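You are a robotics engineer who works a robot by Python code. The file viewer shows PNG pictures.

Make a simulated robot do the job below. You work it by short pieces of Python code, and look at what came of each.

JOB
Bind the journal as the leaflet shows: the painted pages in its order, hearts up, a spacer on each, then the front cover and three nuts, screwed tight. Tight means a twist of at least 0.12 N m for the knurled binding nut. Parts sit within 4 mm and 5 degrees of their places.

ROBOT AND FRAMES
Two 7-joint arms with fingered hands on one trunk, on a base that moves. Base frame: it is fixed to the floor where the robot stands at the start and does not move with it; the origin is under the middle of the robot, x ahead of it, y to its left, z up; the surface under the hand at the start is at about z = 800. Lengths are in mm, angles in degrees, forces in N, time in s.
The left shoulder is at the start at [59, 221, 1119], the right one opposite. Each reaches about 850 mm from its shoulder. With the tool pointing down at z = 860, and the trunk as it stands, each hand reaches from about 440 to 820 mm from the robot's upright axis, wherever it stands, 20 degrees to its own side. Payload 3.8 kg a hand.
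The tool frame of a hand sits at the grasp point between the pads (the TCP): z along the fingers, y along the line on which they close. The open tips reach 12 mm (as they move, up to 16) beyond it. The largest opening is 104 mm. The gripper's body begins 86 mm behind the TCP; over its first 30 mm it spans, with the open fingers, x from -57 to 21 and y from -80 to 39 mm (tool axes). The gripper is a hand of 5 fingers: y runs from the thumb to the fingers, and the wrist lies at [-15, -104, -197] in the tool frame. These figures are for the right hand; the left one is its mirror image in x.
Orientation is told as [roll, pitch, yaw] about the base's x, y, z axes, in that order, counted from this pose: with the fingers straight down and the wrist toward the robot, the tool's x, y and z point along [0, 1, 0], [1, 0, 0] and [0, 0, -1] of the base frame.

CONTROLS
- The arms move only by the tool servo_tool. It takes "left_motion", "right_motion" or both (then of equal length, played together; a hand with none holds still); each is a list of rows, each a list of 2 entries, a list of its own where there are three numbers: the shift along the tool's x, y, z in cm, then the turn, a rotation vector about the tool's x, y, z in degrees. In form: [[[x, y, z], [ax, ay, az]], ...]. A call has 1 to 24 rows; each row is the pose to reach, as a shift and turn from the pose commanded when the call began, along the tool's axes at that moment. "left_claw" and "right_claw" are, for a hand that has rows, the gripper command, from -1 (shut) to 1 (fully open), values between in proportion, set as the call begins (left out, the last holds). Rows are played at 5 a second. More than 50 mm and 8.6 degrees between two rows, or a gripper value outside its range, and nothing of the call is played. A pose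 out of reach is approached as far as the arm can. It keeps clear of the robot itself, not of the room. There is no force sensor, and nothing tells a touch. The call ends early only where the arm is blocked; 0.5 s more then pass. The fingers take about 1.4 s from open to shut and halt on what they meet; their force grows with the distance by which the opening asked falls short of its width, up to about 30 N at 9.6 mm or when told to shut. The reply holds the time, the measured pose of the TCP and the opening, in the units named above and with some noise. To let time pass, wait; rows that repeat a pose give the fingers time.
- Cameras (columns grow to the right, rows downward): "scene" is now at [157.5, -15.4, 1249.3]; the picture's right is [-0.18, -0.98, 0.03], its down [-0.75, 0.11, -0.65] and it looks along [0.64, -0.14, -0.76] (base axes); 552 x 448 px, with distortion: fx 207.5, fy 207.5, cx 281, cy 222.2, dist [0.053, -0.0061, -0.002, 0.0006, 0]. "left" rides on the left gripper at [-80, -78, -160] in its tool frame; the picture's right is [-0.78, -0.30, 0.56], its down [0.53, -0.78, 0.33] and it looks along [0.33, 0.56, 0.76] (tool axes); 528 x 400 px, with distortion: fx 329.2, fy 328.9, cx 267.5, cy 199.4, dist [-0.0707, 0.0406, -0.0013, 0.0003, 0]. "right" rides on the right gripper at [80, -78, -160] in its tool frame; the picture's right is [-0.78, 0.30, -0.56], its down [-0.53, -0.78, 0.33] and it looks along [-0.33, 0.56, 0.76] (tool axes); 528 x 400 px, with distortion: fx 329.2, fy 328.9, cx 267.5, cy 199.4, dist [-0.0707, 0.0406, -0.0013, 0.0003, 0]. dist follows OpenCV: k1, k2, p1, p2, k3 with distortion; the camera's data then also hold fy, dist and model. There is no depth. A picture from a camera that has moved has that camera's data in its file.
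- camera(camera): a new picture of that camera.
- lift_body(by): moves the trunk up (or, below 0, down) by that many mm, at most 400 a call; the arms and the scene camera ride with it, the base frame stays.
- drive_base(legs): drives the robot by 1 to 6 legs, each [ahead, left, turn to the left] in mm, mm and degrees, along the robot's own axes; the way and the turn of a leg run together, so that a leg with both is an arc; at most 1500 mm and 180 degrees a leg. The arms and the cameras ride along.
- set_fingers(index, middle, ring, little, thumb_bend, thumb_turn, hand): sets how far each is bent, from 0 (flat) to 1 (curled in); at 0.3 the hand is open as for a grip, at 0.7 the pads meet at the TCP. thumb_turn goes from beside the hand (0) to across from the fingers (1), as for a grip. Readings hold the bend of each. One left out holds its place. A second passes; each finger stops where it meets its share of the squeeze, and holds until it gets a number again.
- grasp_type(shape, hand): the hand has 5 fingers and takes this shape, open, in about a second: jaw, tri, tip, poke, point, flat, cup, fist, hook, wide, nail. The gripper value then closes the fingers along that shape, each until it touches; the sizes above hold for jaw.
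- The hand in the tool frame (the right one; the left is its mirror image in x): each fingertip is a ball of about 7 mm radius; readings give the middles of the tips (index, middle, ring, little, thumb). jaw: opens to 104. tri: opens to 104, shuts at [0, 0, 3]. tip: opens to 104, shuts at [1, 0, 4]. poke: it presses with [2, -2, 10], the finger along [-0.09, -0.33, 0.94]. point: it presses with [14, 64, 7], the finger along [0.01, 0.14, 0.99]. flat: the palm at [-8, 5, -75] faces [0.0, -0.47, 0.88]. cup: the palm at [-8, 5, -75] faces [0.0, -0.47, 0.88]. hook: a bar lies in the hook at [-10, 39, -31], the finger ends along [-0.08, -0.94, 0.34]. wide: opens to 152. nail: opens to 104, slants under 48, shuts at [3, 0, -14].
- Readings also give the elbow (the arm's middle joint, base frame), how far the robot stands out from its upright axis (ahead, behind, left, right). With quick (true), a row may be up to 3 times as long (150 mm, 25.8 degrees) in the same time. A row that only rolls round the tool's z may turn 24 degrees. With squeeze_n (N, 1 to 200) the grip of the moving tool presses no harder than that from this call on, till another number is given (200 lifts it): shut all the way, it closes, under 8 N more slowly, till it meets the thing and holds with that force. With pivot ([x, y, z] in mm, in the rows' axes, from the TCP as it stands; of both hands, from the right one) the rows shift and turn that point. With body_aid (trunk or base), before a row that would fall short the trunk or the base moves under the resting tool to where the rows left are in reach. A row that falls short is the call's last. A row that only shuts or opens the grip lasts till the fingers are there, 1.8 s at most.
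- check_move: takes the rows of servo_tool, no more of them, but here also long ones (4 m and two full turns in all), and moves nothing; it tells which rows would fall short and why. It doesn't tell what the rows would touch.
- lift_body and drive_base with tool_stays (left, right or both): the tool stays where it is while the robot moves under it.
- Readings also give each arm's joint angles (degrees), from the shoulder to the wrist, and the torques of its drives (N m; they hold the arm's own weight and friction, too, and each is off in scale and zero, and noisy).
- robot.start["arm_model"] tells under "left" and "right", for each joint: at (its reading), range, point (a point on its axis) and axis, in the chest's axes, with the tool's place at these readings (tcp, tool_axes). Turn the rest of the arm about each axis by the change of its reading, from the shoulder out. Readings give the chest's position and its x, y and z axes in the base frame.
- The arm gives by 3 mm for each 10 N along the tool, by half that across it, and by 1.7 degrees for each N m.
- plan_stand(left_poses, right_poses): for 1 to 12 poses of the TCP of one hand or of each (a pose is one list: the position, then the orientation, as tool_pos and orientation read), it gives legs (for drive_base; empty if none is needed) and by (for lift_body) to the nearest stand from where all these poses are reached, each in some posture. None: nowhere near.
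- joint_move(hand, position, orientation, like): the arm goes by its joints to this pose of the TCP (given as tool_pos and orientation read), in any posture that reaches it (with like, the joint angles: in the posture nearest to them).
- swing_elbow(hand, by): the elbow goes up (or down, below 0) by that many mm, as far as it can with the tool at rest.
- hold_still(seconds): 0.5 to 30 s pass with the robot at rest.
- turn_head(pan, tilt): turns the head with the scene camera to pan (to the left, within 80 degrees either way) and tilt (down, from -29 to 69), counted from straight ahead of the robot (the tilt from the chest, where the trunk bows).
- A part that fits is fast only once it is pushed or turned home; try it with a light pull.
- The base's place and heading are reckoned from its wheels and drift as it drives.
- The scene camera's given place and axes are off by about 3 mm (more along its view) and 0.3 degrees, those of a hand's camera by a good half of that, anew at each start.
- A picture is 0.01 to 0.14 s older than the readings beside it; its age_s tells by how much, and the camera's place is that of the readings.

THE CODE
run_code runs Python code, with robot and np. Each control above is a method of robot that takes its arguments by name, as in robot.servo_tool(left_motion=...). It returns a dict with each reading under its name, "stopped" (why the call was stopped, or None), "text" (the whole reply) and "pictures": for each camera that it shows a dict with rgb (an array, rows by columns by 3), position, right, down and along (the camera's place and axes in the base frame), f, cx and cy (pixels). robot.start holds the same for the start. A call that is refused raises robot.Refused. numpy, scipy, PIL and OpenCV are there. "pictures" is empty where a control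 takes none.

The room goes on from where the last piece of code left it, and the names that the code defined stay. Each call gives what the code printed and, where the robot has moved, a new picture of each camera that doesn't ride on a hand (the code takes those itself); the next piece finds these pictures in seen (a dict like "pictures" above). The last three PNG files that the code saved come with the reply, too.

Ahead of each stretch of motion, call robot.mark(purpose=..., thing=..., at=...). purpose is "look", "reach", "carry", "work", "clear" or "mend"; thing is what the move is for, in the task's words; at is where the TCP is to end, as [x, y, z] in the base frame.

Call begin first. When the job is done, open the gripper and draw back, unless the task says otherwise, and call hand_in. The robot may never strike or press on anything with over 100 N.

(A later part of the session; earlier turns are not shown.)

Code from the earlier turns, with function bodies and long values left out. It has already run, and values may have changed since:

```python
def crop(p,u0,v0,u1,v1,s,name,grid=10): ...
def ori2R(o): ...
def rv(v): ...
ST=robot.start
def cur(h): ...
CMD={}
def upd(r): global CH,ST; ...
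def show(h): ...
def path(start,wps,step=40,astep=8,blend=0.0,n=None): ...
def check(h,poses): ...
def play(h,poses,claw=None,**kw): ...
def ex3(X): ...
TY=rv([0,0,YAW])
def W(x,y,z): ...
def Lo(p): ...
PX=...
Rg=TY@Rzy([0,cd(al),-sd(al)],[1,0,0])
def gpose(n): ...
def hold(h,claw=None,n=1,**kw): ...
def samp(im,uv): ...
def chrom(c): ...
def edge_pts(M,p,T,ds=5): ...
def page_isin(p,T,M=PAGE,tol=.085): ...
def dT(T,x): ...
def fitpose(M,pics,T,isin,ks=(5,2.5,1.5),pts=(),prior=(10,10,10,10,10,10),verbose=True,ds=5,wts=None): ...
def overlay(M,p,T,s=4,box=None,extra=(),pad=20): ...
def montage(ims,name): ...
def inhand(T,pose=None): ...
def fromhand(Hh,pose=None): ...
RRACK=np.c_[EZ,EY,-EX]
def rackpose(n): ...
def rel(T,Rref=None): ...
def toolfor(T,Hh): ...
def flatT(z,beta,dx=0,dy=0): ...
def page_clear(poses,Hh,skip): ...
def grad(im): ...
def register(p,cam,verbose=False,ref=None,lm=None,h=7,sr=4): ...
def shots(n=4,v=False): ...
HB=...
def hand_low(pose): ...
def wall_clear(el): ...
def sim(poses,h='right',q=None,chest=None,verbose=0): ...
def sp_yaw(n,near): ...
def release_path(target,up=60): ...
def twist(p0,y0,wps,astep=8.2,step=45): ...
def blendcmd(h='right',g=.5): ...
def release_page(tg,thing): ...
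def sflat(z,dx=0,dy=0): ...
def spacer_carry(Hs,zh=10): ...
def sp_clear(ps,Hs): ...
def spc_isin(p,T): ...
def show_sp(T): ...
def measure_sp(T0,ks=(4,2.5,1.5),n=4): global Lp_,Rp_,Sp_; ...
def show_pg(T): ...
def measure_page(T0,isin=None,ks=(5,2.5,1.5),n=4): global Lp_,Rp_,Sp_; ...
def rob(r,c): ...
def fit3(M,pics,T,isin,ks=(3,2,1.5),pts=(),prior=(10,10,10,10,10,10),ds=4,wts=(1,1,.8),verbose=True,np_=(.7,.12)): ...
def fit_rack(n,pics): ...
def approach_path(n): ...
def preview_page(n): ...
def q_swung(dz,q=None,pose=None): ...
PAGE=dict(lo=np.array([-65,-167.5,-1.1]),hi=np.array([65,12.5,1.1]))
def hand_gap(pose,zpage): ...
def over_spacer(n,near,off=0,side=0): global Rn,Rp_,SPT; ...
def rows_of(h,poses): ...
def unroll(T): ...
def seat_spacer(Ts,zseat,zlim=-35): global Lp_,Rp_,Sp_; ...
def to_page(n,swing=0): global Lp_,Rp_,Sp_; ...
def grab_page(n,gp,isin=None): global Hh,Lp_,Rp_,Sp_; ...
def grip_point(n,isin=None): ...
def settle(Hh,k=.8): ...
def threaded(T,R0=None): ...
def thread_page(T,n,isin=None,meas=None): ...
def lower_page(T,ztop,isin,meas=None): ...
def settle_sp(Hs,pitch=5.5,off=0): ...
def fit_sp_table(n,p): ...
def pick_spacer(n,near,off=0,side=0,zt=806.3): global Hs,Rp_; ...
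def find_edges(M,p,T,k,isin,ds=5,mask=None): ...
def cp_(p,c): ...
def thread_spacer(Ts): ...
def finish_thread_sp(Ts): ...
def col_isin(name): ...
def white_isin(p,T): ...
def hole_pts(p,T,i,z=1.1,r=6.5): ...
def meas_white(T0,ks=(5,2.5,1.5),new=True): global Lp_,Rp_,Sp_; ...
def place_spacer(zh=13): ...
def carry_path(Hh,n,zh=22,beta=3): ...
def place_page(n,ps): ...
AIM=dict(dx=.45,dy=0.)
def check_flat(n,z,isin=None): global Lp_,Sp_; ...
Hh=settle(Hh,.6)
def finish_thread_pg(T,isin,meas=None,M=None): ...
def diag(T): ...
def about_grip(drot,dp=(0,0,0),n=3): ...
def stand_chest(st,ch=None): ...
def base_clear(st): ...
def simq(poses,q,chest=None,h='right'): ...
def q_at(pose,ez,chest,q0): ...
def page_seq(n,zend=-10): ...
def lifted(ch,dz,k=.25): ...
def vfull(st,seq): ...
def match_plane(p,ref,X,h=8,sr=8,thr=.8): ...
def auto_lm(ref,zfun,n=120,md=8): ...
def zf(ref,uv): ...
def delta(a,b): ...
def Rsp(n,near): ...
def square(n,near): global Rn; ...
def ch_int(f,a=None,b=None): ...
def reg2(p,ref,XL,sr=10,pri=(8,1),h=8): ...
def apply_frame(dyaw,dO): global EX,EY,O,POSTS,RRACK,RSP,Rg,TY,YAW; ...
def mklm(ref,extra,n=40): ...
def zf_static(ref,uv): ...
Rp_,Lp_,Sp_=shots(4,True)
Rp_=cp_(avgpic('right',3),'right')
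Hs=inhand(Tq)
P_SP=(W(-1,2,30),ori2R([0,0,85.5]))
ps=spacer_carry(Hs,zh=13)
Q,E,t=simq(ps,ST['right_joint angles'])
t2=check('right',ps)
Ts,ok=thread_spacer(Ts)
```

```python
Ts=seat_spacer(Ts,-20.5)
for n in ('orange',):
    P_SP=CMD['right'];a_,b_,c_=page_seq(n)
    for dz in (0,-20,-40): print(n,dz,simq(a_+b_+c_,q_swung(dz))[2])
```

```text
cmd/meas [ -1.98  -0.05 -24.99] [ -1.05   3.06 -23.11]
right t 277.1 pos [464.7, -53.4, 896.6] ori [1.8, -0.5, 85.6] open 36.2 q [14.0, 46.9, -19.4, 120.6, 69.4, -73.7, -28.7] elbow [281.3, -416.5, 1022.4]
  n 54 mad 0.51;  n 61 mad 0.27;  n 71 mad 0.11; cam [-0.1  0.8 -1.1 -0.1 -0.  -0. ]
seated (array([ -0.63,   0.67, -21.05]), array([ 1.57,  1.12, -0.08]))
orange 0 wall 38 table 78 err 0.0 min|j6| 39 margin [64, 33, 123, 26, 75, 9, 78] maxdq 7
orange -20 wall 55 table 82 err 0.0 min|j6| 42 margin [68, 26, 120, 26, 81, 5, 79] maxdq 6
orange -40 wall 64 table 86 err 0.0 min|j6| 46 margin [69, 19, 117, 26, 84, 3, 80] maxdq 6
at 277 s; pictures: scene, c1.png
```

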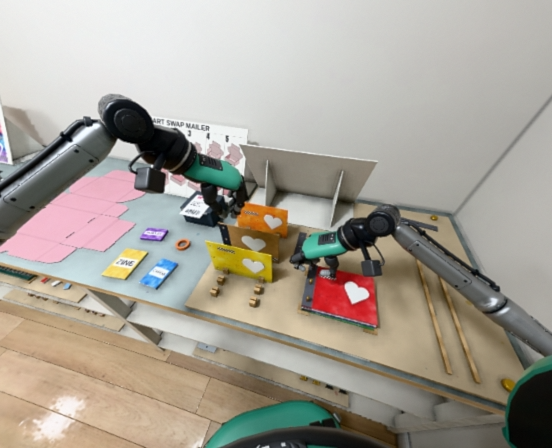

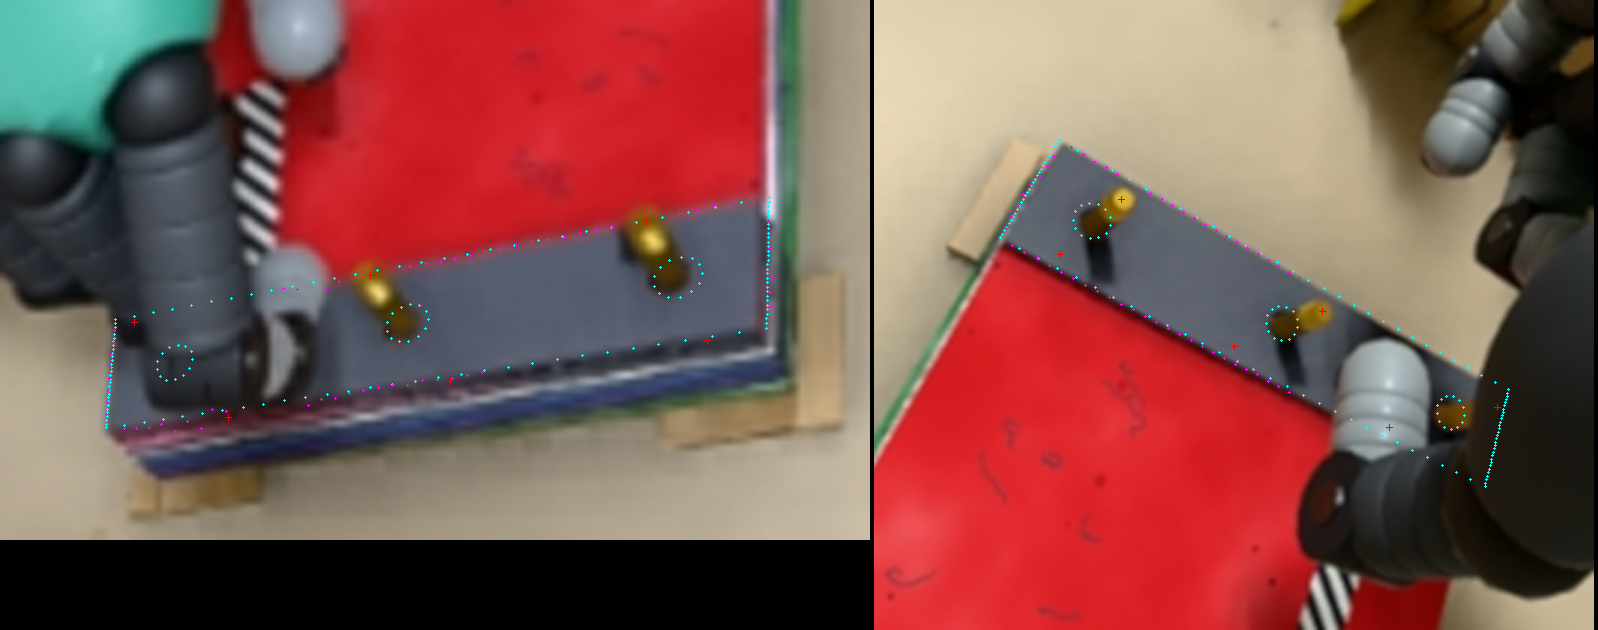

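```python
To=fit3(PAGE,[Sp_,Lp_],rackpose('orange'),col_isin('orange'),ks=(5,2.5,1.5),prior=(.5,.7,4,.2,4,.2),np_=(.01,.001));c=Lo(To[0]+To[1]@np.array([45,-153,0.]));print(c,rel(To,RRACK))
if abs(c[0]-PX['orange'])<8: PX['orange']=c[0]
c=to_page('orange',0)
gp=grip_point('orange')
print(Lo(CMD['right'][0]+Rg@(gp-np.array([0,-.6,3]))),Lo(gpose('orange')))
```

```text
n 93 mad 0.27;  n 67 mad 0.05; cam [ 0. -0. -0.  0.  0.  0.]
[170.08 122.47  56.66] (array([170.97, 275.42,  11.51]), array([-0.16, -0.57,  0.06]))
sim: wall 63 err 0.0 min|j6| 43.0 margin [ 72.  37. 130.  26.  88.  44. 128.] end [ 10.  14.  -1. 103.  45. -43.  44.] [ 227. -291.  941.]
right t 281.5 pos [642.1, 10.2, 943.3] ori [65.2, 0.2, -4.6] open 13.4 q [9.5, 13.3, -0.2, 102.6, 45.4, -43.3, 42.7] elbow [226.7, -288.8, 942.9]
  n 98 mad 0.21;  n 67 mad 0.11;  n 91 mad 0.36; cam [ 0.5  1.   0.2 -0.1  0.1 -0.1]
orange grip point [170.71 122.41  57.07] [-0.1  -0.11  0.02]
  n 99 mad 0.26; cam [ 0.  0.  0. -0.  0. -0.]
grip point in tool [ 0.27  2.83 48.38]
[173.49 120.88  58.62] [170.58 120.1   58.3 ]
at 282 s; pictures: scene, right.png, c2.png
```

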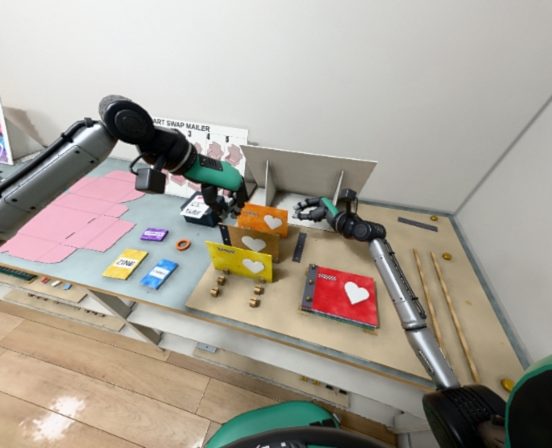

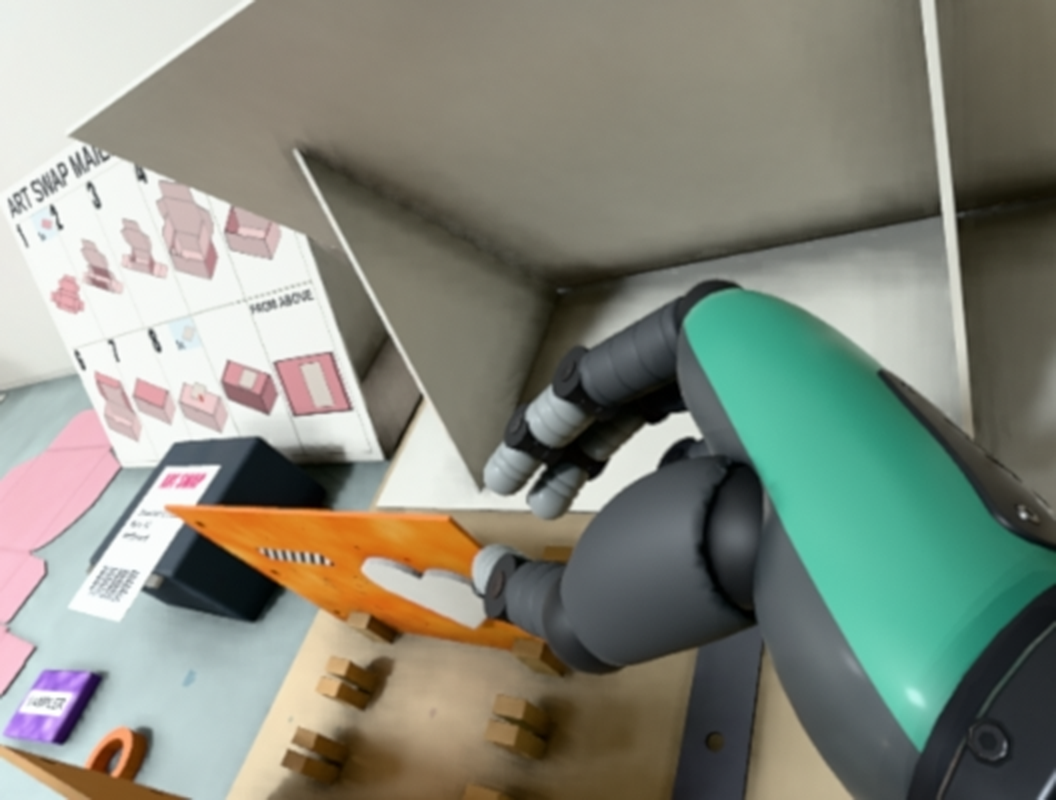

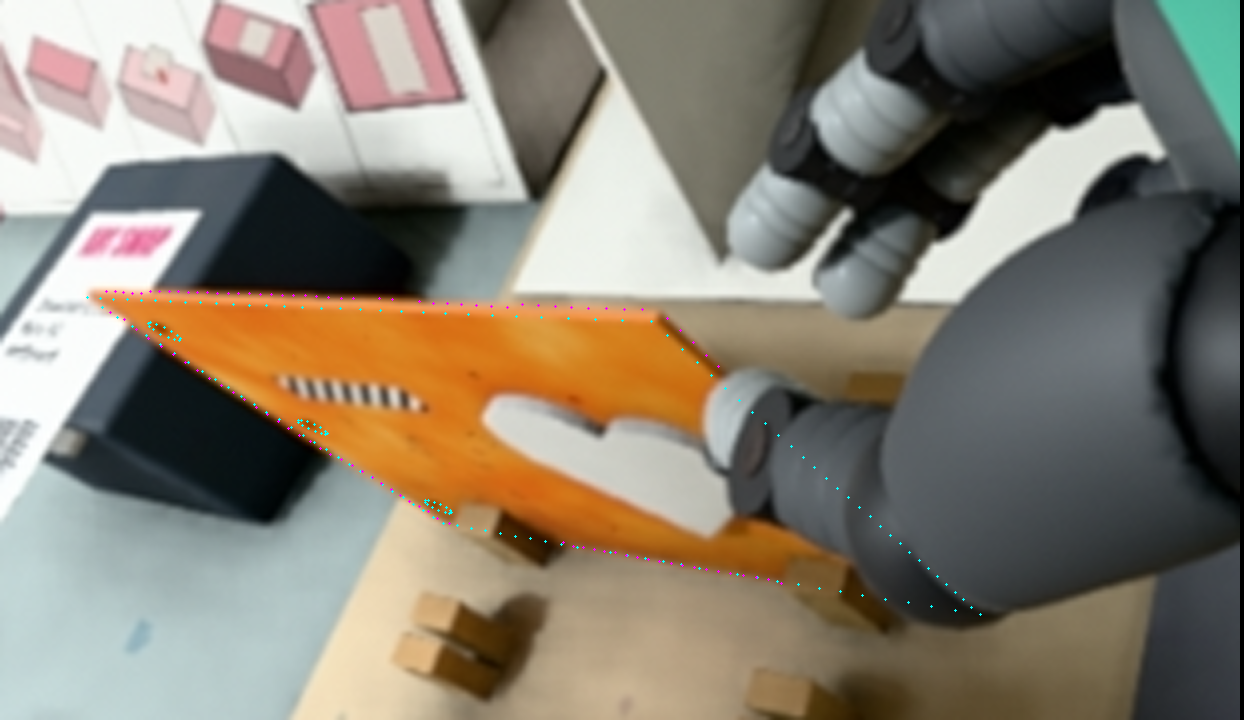

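```python
Hr=inhand(fit3(PAGE,[Rp_],rackpose('orange'),col_isin('orange'),ks=(7,3,1.5),prior=(2,2,3,.5,1,.5),np_=(.01,.001)));gp=Hr[0]+Hr[1]@np.array([45,-153,0.]);print(gp)
gp[1]=.5*(gp[1]+.4)
T=grab_page('orange',gp);diag(T)
Hh=settle(Hh,.6);ps=carry_path(Hh,'orange',zh=17);print(len(ps),page_clear(ps,Hh,'orange'),check('right',ps));print(simq(ps,ST['right_joint angles'])[2])
```

```text
n 99 mad 0.2; cam [ 0.  0.  0. -0.  0. -0.]
[ 0.93  2.   46.45]
g [171.86 119.4   60.03] [170.58 120.1   58.3 ]
[173.49 119.01  60.19]
[[10.1, 3.5, 3.9], [-7.4, 4.5, 3.8], [-25.0, -7.3, -57.3], [-35.8, -8.0, -63.0], [0.5, -6.6, 1.7]]
right t 284.5 pos [648.6, 49.2, 958.2] ori [65.1, 0.0, -4.8] open 0.0 q [14.3, 13.0, -6.2, 101.4, 37.7, -42.7, 51.4] elbow [248.2, -277.8, 944.5]
  n 119 mad 0.26; cam [ 0. -0. -0.  0. -0.  0.]
in hand vs HG [-3.79 -4.16  3.36] [0.67 2.6  1.49] (array([159.4 , 272.7 ,  40.41]), array([4.26, 0.88, 2.14]))
vs HG [0.67 2.6  1.49]
tips in page frame [[53.7, -148.9, -4.1], [38.0, -157.4, -4.9], [46.3, -153.5, 5.3]] [0.71, 0.71, 1.0, 1.0, 0.69, 1.0]
holes [[159.8, 270.9, -9.6], [160.5, 272.8, 40.4], [161.2, 274.7, 90.4]]
16 [ 16.9  46.7 160.4] every row is in reach
wall 27 table 82 err 0.0 min|j6| 44 margin [60, 41, 124, 30, 72, 16, 81] maxdq 8
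at 285 s; pictures: scene, c2.png
```

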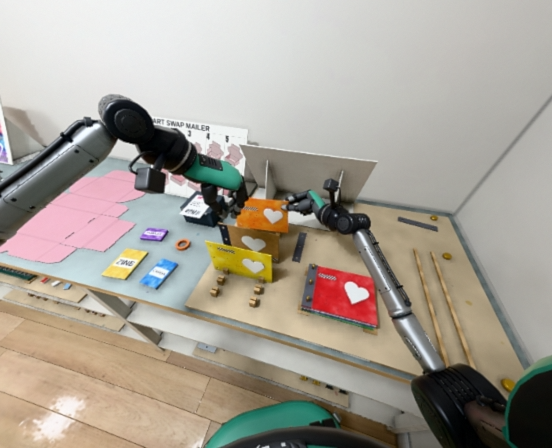

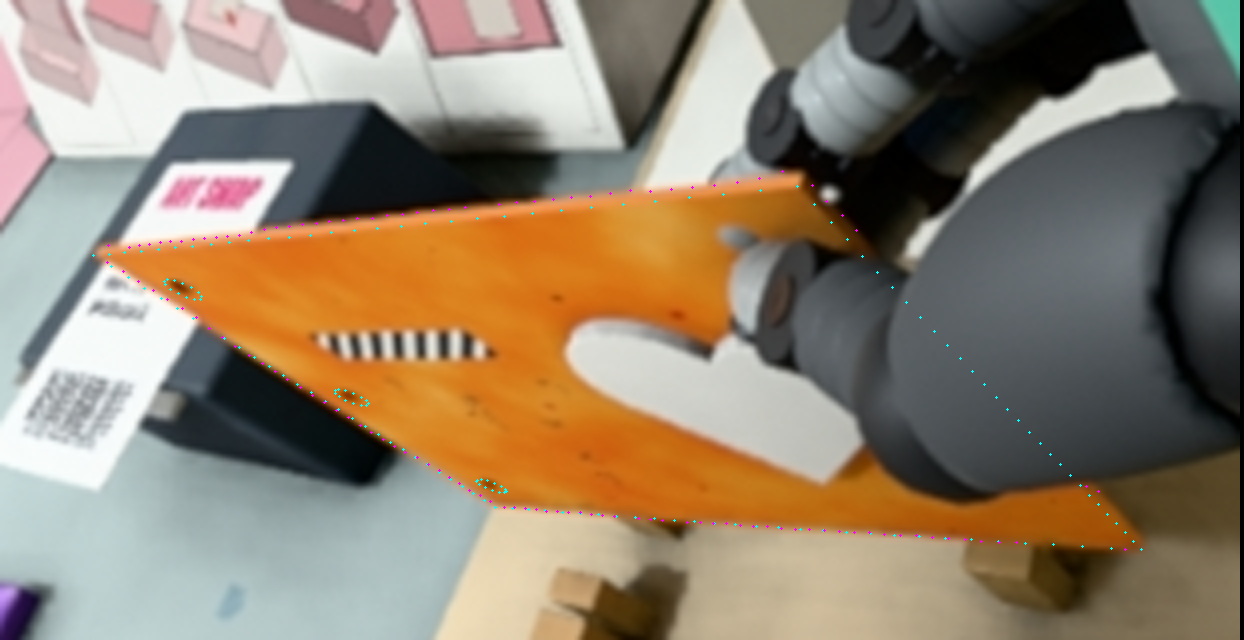

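```python
play('right',ps);show('right');blendcmd()
T=measure_page(fromhand(Hh),col_isin('orange'),ks=(9,4,2,1.5));diag(T)
```

```text
right t 288.3 pos [500.1, -212.9, 889.6] ori [-27.7, 83.0, -99.6] open 0.0 q [-3.7, 44.2, 14.2, 92.7, 91.7, -99.3, 91.3] elbow [222.3, -442.5, 1015.3]
  n 105 mad 0.14;  n 88 mad 0.08;  n 141 mad 0.12; cam [ 0.2 -0.3 -0.7 -0.   0.1  0. ]
page (array([-2.53,  0.42, 18.19]), array([-2.52,  0.23,  0.91]))
vs HG [0.86 1.41 2.32]
tips in page frame [[52.6, -149.9, -5.1], [38.0, -157.0, -4.3], [46.6, -153.2, 5.7]] [0.7, 0.71, 1.0, 1.0, 0.69, 1.0]
holes [[-52.5, -0.4, 17.3], [-2.5, 0.4, 17.1], [47.5, 1.2, 16.9]]
at 288 s; pictures: scene, c1.png
```

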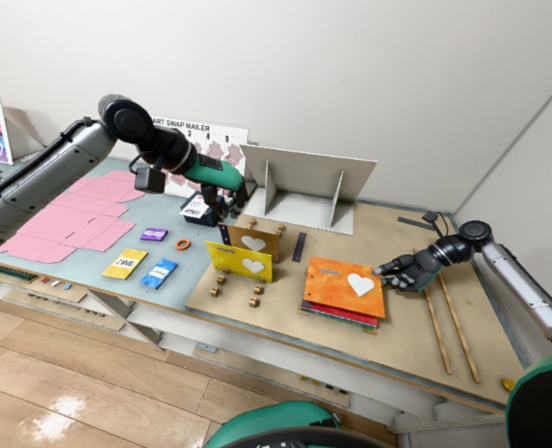

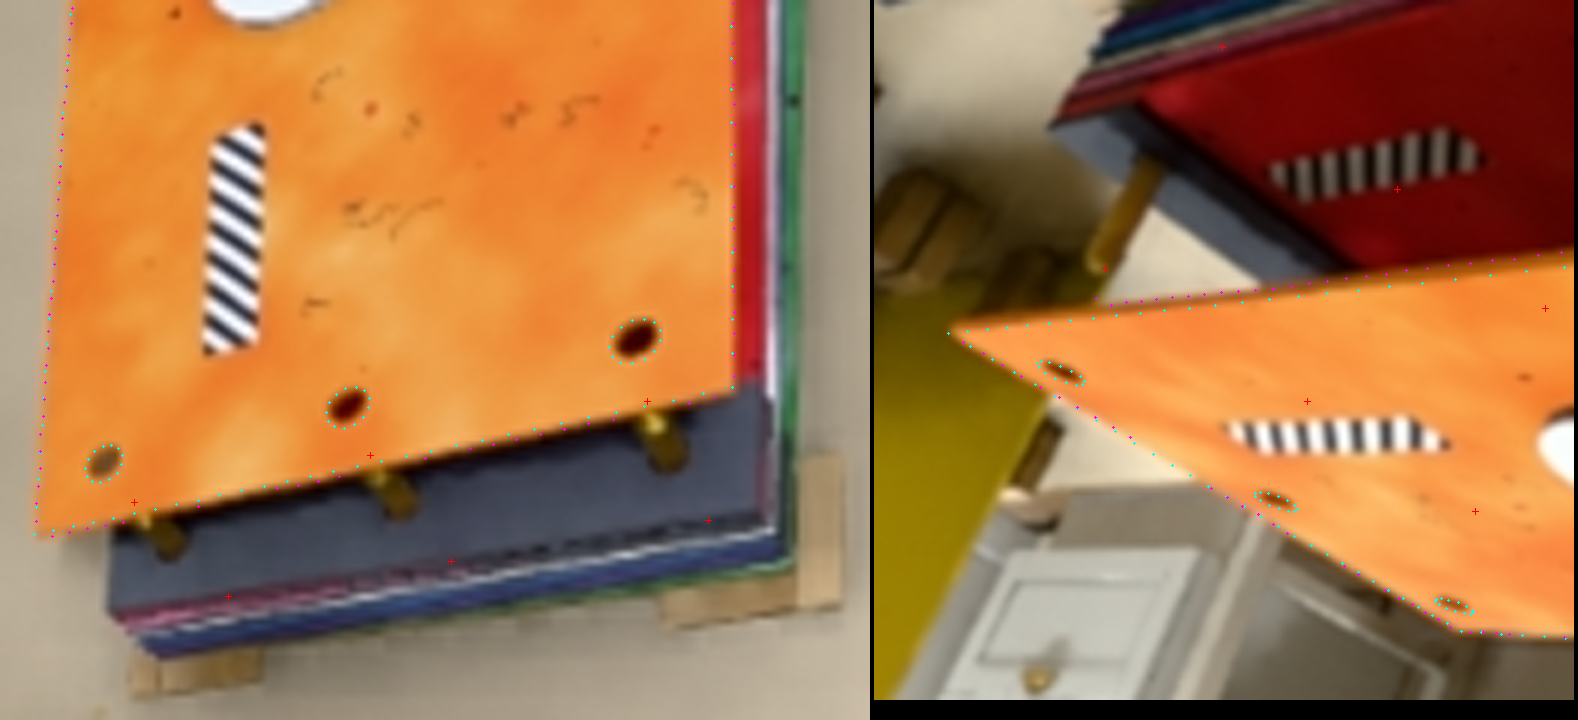

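```python
T,ok=thread_page(T,'orange');print(ok);diag(T);print(ST['right_elbow'])
```

```text
n 86 mad 0.13;  n 102 mad 0.1;  n 142 mad 0.11; cam [ 0.  -0.6 -0.3 -0.   0.1  0.1]
page (array([4.22, 1.  , 5.24]), array([-2.46, -1.62, -1.09]))
not threading
False
vs HG [ 1.45 -0.28  1.34]
tips in page frame [[53.2, -148.8, -5.0], [38.2, -157.4, -4.8], [47.0, -153.4, 5.0]] [0.7, 0.71, 1.0, 1.0, 0.69, 1.0]
holes [[-45.7, 1.9, 2.7], [4.3, 1.0, 4.1], [54.2, 0.0, 5.6]]
[219.6, -437.6, 1012.1]
at 289 s; pictures: scene, c1.png
```

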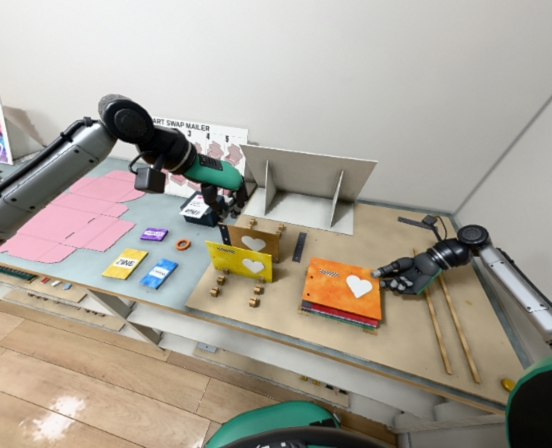

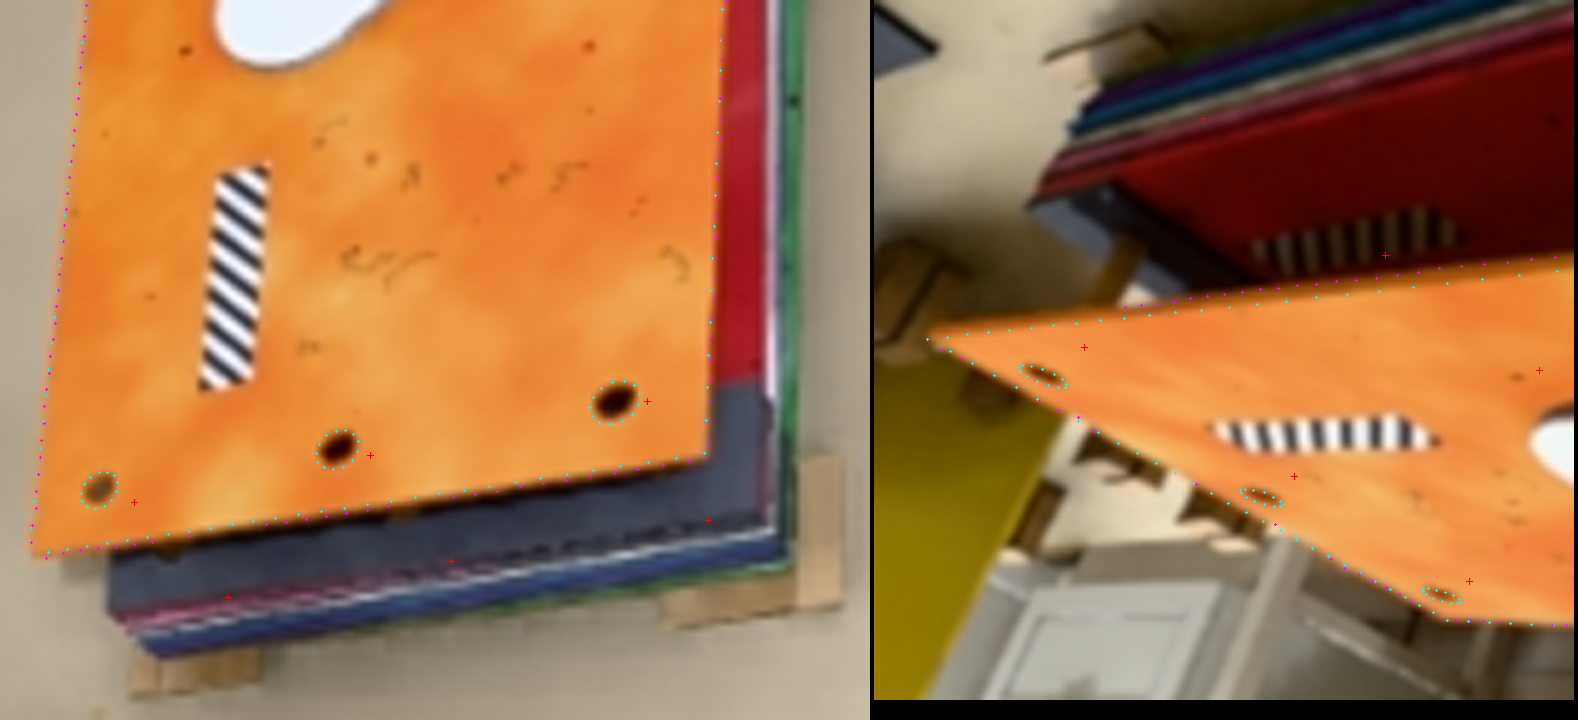

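```python
Hc=inhand(T,CMD['right']);play('right',[toolfor(flatT(z,3,**AIM),Hc) for z in (5,4)])
T=measure_page(fromhand(Hc,CMD['right']),col_isin('orange'));diag(T);l,a_=rel(T)
if max(abs(l[0]),abs(l[1]))<2.3 and abs(a_[2])<1 and not threaded(T):
    Hc=inhand(T,CMD['right']);play('right',[toolfor(flatT(z,3,**AIM),Hc) for z in (l[2]-1.2,0,-6)])
    T=measure_page(fromhand(Hc,CMD['right']),col_isin('orange'),ks=(8,4,2,1.5));diag(T);print(threaded(T))
```

```text
n 88 mad 0.1;  n 104 mad 0.08;  n 142 mad 0.12; cam [-0.1 -0.4 -0.4 -0.   0.   0.1]
page (array([ 0.85, -0.21,  3.73]), array([-2.82, -0.28, -0.03]))
vs HG [ 1.48 -0.36  1.26]
tips in page frame [[53.2, -149.1, -4.8], [38.2, -157.8, -4.6], [47.0, -153.8, 5.2]] [0.7, 0.71, 1.0, 1.0, 0.69, 1.0]
holes [[-49.1, -0.2, 2.4], [0.9, -0.3, 2.6], [50.9, -0.3, 2.9]]
  n 77 mad 0.3;  n 99 mad 0.2;  n 139 mad 0.15; cam [ 1.  -0.3 -0.5 -0.2  0.1 -0.1]
page (array([ 1.39, -2.46, 22.04]), array([ 8.16, -4.25, -0.84]))
vs HG [12.69 -4.63  0.34]
tips in page frame [[52.6, -148.9, -2.3], [38.7, -156.5, -2.3], [45.3, -153.7, 2.4]] [0.72, 0.71, 1.0, 1.0, 0.7, 1.0]
holes [[-48.4, -1.3, 17.3], [1.5, -2.3, 21.0], [51.3, -3.3, 24.6]]
False
at 292 s; pictures: scene, c1.png
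```

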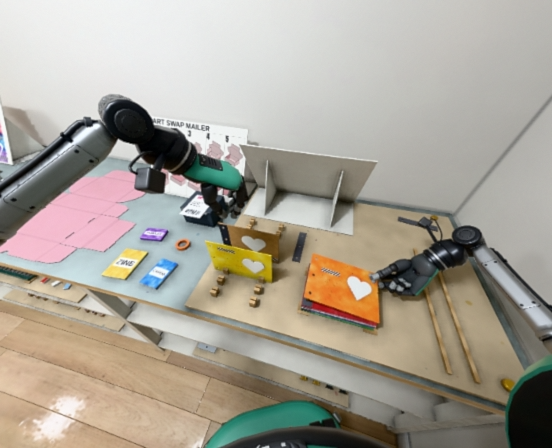

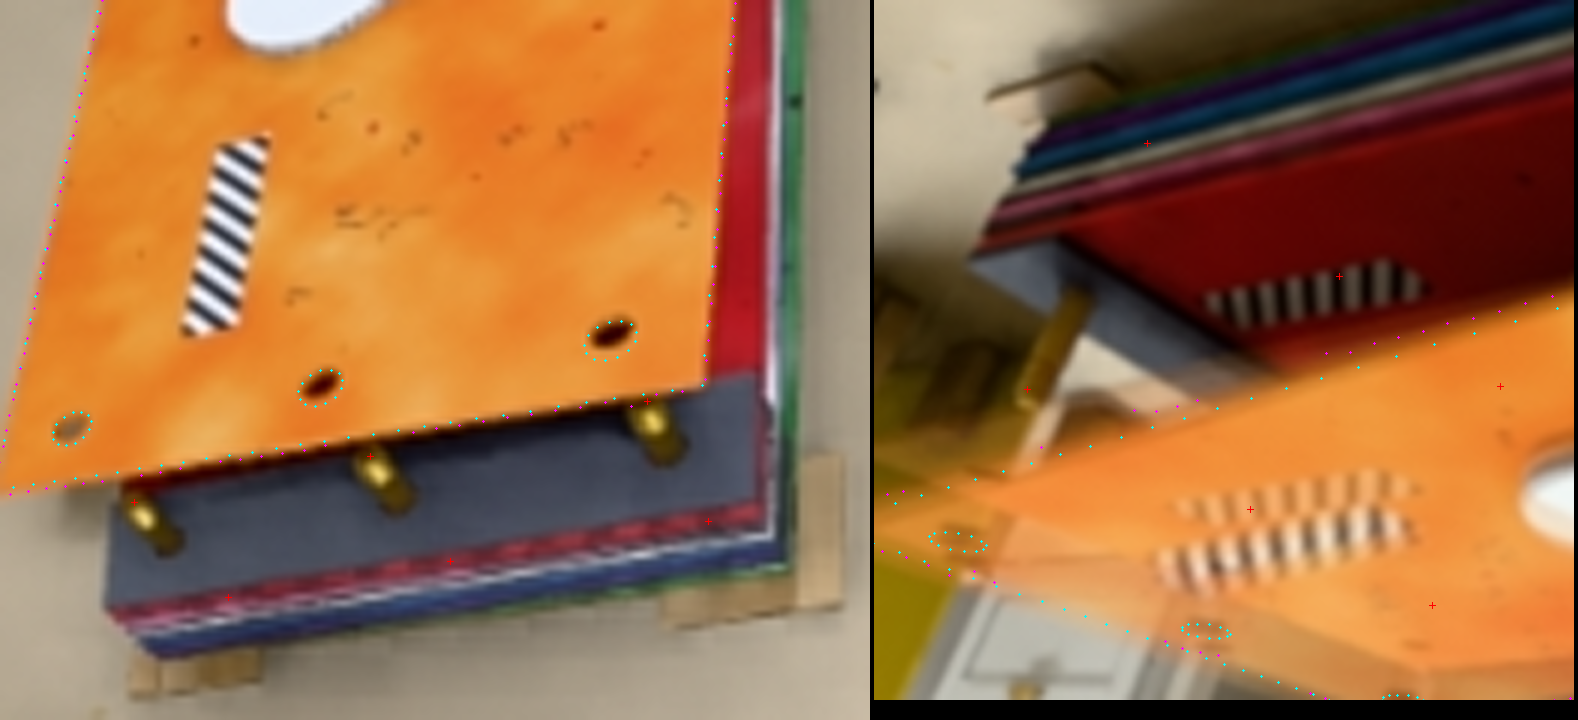

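```python
upd(robot.camera(camera='right'));print(ST['time'],ST['right_fingertips'])
T=measure_page(T,col_isin('orange'),ks=(12,6,3,2,1.5));diag(T);show('right')
```

```text
291.2 [[7.8, -0.4, 3.5], [-7.6, 3.2, 2.6], [-24.6, -4.7, -66.0], [-36.9, -4.3, -70.8], [-1.6, -2.8, 1.3]]
  n 91 mad 0.15;  n 98 mad 0.12;  n 140 mad 0.13; cam [ 0.2 -1.  -0.9 -0.1  0.1  0.1]
page (array([ 0.96, -2.19, 23.08]), array([ 8.87, -3.99, -0.5 ]))
vs HG [13.4  -4.38  0.69]
tips in page frame [[52.2, -149.6, -1.2], [38.3, -157.1, -1.1], [44.9, -154.3, 3.6]] [0.72, 0.71, 1.0, 1.0, 0.7, 1.0]
holes [[-48.8, -1.3, 18.6], [1.0, -2.0, 22.0], [50.9, -2.7, 25.4]]
right t 291.2 pos [500.1, -215.5, 868.6] ori [-39.1, 81.6, -110.9] open 0.0 q [-2.3, 43.8, 11.4, 89.0, 90.3, -99.0, 90.0] elbow [228.4, -436.3, 1011.4]
at 292 s; pictures: c1.png
```

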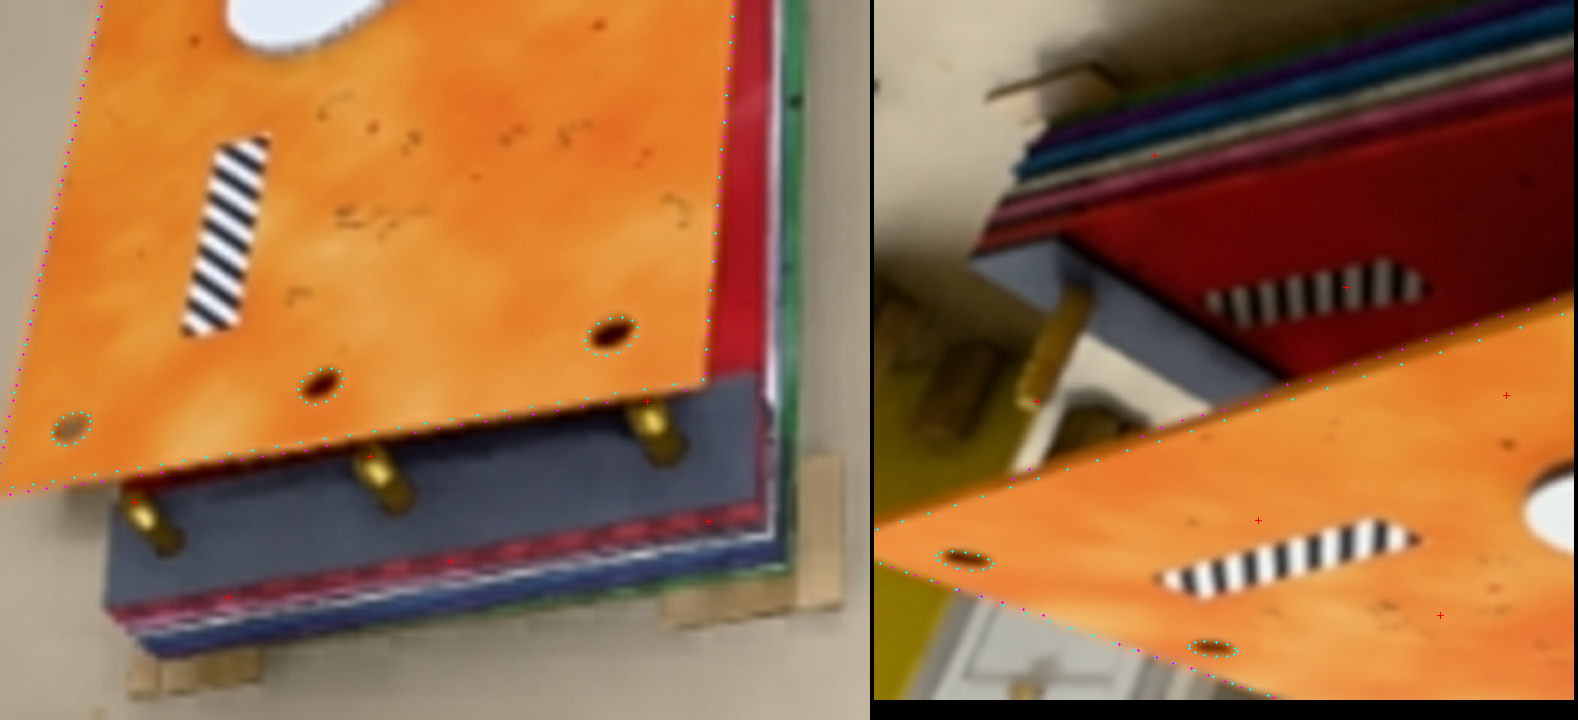

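```python
print(HB,hand_gap(cur('right'),-22),Lo(cur('right')[0]))
L=Lo(cur('right')[0]+HB[:,:3]@cur('right')[1].T);print(np.c_[L,L[:,2]-HB[:,3]].round())
print(ST['right_joint torques'],Lo(CMD['right'][0]))
crop(Rp_,130,110,400,340,4,'c2.png',grid=20);crop(Sp_,295,240,445,350,7,'c1.png',grid=20)
```

```text
[[   9    5    3    7]
 [  -9    5    3    7]
 [   9   16  -10    8]
 [  -9   16  -10    8]
 [   9   26  -31    9]
 [  -9   27  -31    9]
 [   9   31  -75   11]
 [ -45   28  -75   11]
 [ -30   15  -35    9]
 [ -15 -104 -197   55]] 1.5653091416385223 [  46.84 -156.81    3.09]
[[  54. -151.   -3.  -10.]
 [  37. -158.   -1.   -8.]
 [  58. -165.  -12.  -20.]
 [  42. -172.  -11.  -19.]
 [  66. -185.  -20.  -29.]
 [  50. -192.  -19.  -28.]
 [  83. -226.  -20.  -31.]
 [  34. -246.  -12.  -23.]
 [  32. -202.   -5.  -14.]
 [ 115. -328.  130.   75.]]
[5.45, 11.01, 5.94, 4.21, 1.0, -0.02, 0.13] [  46.11 -155.88    1.87]
at 292 s; pictures: c2.png, c1.png
```

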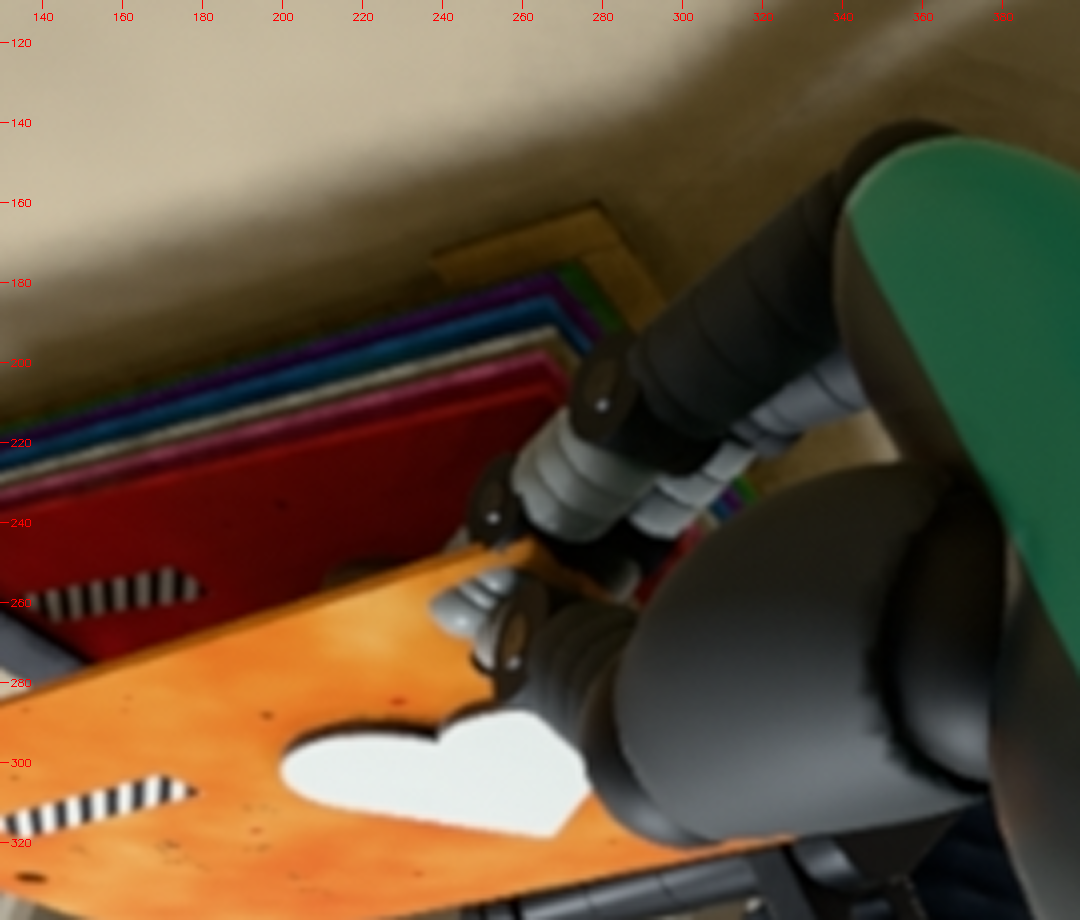

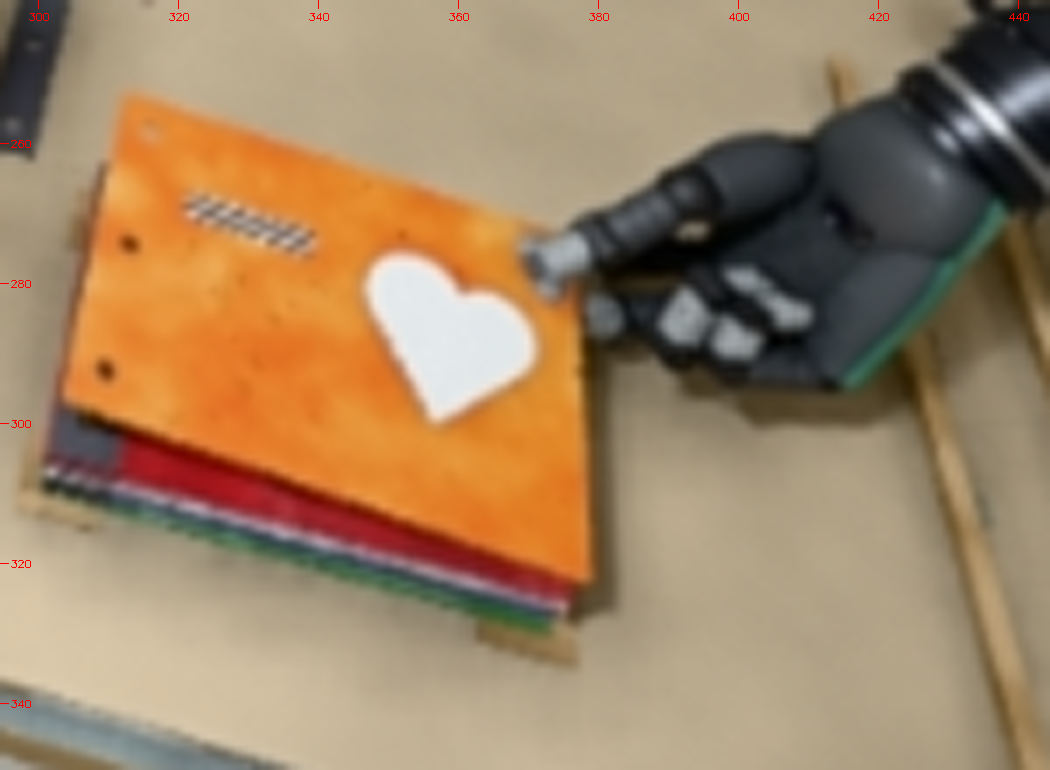

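```python
def grip_err(T,zg):
    p,R=cur('right');g=p+R@np.array([0,0,3.]);gpf=(g-T[0])@T[1];gpf[2]=0;g=T[0]+T[1]@gpf
    b_=np.degrees(np.arcsin((zg-1.6)/abs(gpf[1])));Tt=flatT(1.6,b_,**AIM);return (Tt[0]+Tt[1]@gpf-g)@TY,gpf,b_
d,gpf,b_=grip_err(T,18);print(d,gpf,b_)
robot.mark(purpose='mend',thing='the orange page',at=(CMD['right'][0]+TY@d).tolist())
blendcmd();ps=about_grip([0,0,0],d,n=3);print(check('right',ps),hand_gap(ps[-1],-22))
play('right',ps,claw=-1,squeeze_n=9);show('right')
T0=fromhand(Hc,CMD['right'])
Rp_,Lp_,Sp_=shots(3)
best=None
for Ti in (T0,flatT(3,6),flatT(30,-4)):
    Tt=fit3(PAGE,[Rp_,Lp_,Sp_],Ti,col_isin('orange'),ks=(14,8,4,2,1.5));sc=sum(len(p['_e'][1]) for p in(Rp_,Lp_,Sp_));print(rel(Tt),sc)
    if best is None or sc>best[0]: best=(sc,Tt)
T=measure_page(best[1],col_isin('orange'));diag(T)
```

```text
[ 0.12  1.88 15.43] [  45.35 -153.05    0.  ] 6.151486172002813
every row is in reach 13.57804072339382
right t 292.8 pos [500.8, -212.9, 882.8] ori [-38.7, 81.6, -110.6] open 0.0 q [-2.3, 44.5, 12.4, 91.1, 91.3, -99.9, 92.2] elbow [227.9, -437.4, 1012.0]
  n 72 mad 0.09;  n 96 mad 0.12;  n 141 mad 0.15; cam [ 0.4 -0.5  0.   0.   0.1  0.1]
(array([-2.41,  1.62, 16.11]), array([  2.75, -11.58,   0.86])) 309
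  n 71 mad 0.09;  n 96 mad 0.12;  n 141 mad 0.16; cam [ 0.4 -0.5  0.   0.   0.1  0.1]
(array([-2.41,  1.61, 16.1 ]), array([  2.76, -11.58,   0.86])) 308
  n 71 mad 0.1;  n 96 mad 0.12;  n 141 mad 0.15; cam [ 0.4 -0.5  0.   0.   0.1  0.1]
(array([-2.43,  1.63, 16.14]), array([  2.76, -11.58,   0.87])) 308
  n 71 mad 0.09;  n 96 mad 0.12;  n 141 mad 0.15; cam [ 0.4 -0.5  0.   0.   0.1  0.1]
page (array([-2.41,  1.62, 16.13]), array([  2.76, -11.58,   0.87]))
vs HG [  7.38 -12.03   1.82]
tips in page frame [[54.6, -150.0, -2.9], [36.8, -155.7, -4.2], [45.3, -155.0, 2.0]] [0.71, 0.7, 1.0, 1.0, 0.71, 1.0]
holes [[-51.2, 1.2, 5.0], [-2.2, 1.7, 15.1], [46.8, 2.2, 25.1]]
at 293 s; pictures: scene, c1.png
```

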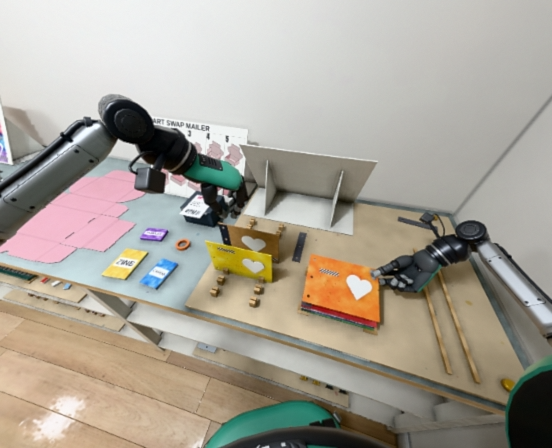

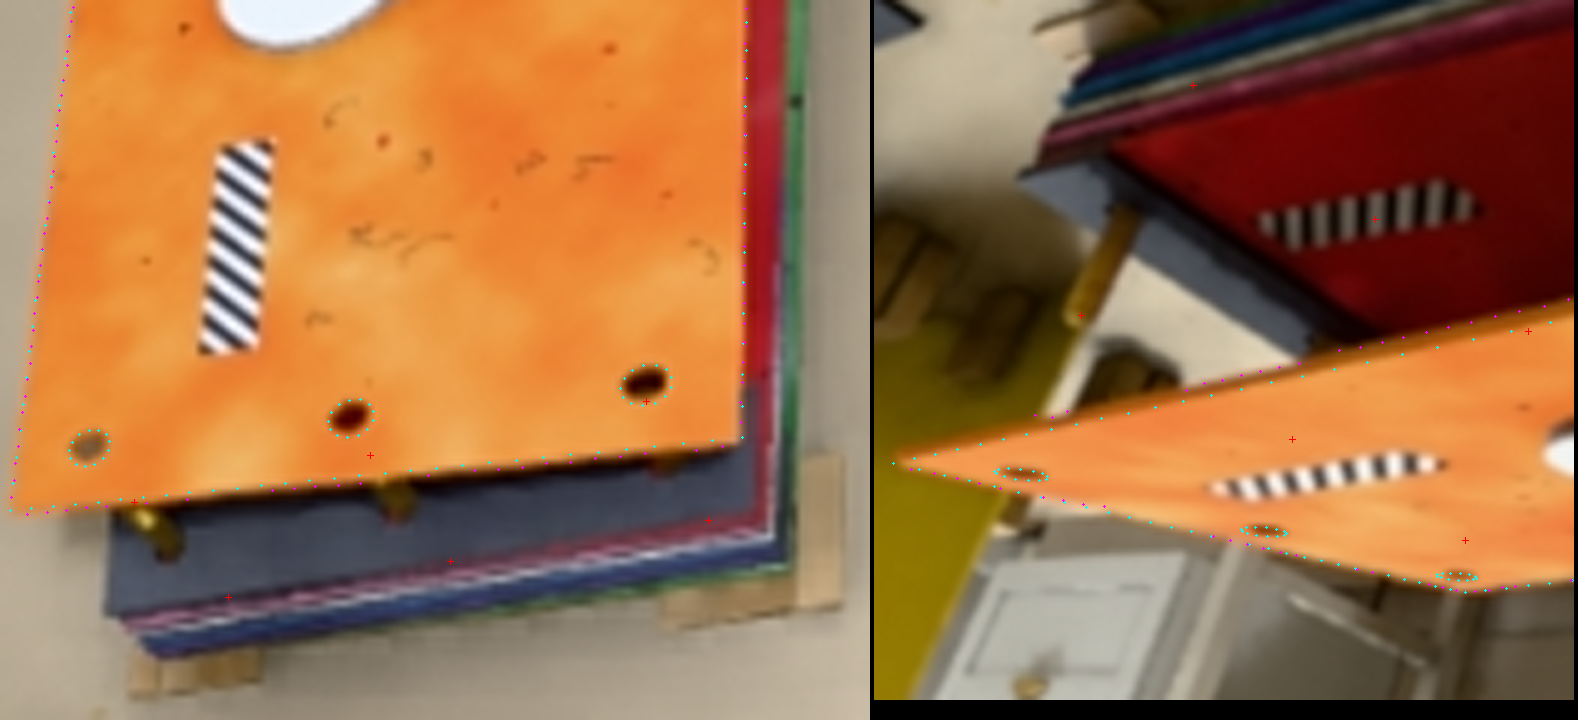

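```python
blendcmd();Hc=inhand(T,CMD['right']);Tt=(W(AIM['dx'],0,6),TY@rv([-5,-1,0]));ps=path(CMD['right'],[toolfor(Tt,Hc)],n=4)
Q,E,t=simq(ps,ST['right_joint angles']);print(check('right',ps),t,[round(hand_gap(p_,-22),1) for p_ in ps],Q[-1].round())
if min(wall_clear(e) for e in E)>18 and min(hand_gap(p_,-22) for p_ in ps)>6:
    play('right',ps);T=measure_page(fromhand(Hc,CMD['right']),col_isin('orange'),ks=(14,8,4,2,1.5));diag(T);show('right')
```

```text
every row is in reach wall 35 table 144 err 0.0 min|j6| 101 margin [65, 68, 136, 54, 72, 9, 69] maxdq 2 [np.float64(14.6), np.float64(16.0), np.float64(17.1), np.float64(17.6)] [   4.   48.    6.   88.   92. -106.  103.]
  n 77 mad 0.14;  n 94 mad 0.09;  n 141 mad 0.13; cam [-0.4 -0.7  0.1  0.1  0.   0.1]
page (array([-0.46, -1.22,  5.75]), array([-5.09, -0.07,  0.26]))
vs HG [  7.3  -11.24   2.26]
tips in page frame [[55.1, -150.0, -2.5], [36.6, -156.2, -3.2], [45.7, -154.9, 2.2]] [0.71, 0.7, 1.0, 1.0, 0.72, 1.0]
holes [[-50.5, -1.6, 4.6], [-0.5, -1.3, 4.7], [49.5, -1.1, 4.7]]
right t 294.1 pos [501.3, -215.7, 884.3] ori [-61.9, 69.5, -134.7] open 0.0 q [3.0, 52.8, 1.5, 87.7, 97.5, -100.9, 102.9] elbow [256.4, -452.8, 1049.0]
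at 294 s; pictures: scene, c1.png
```

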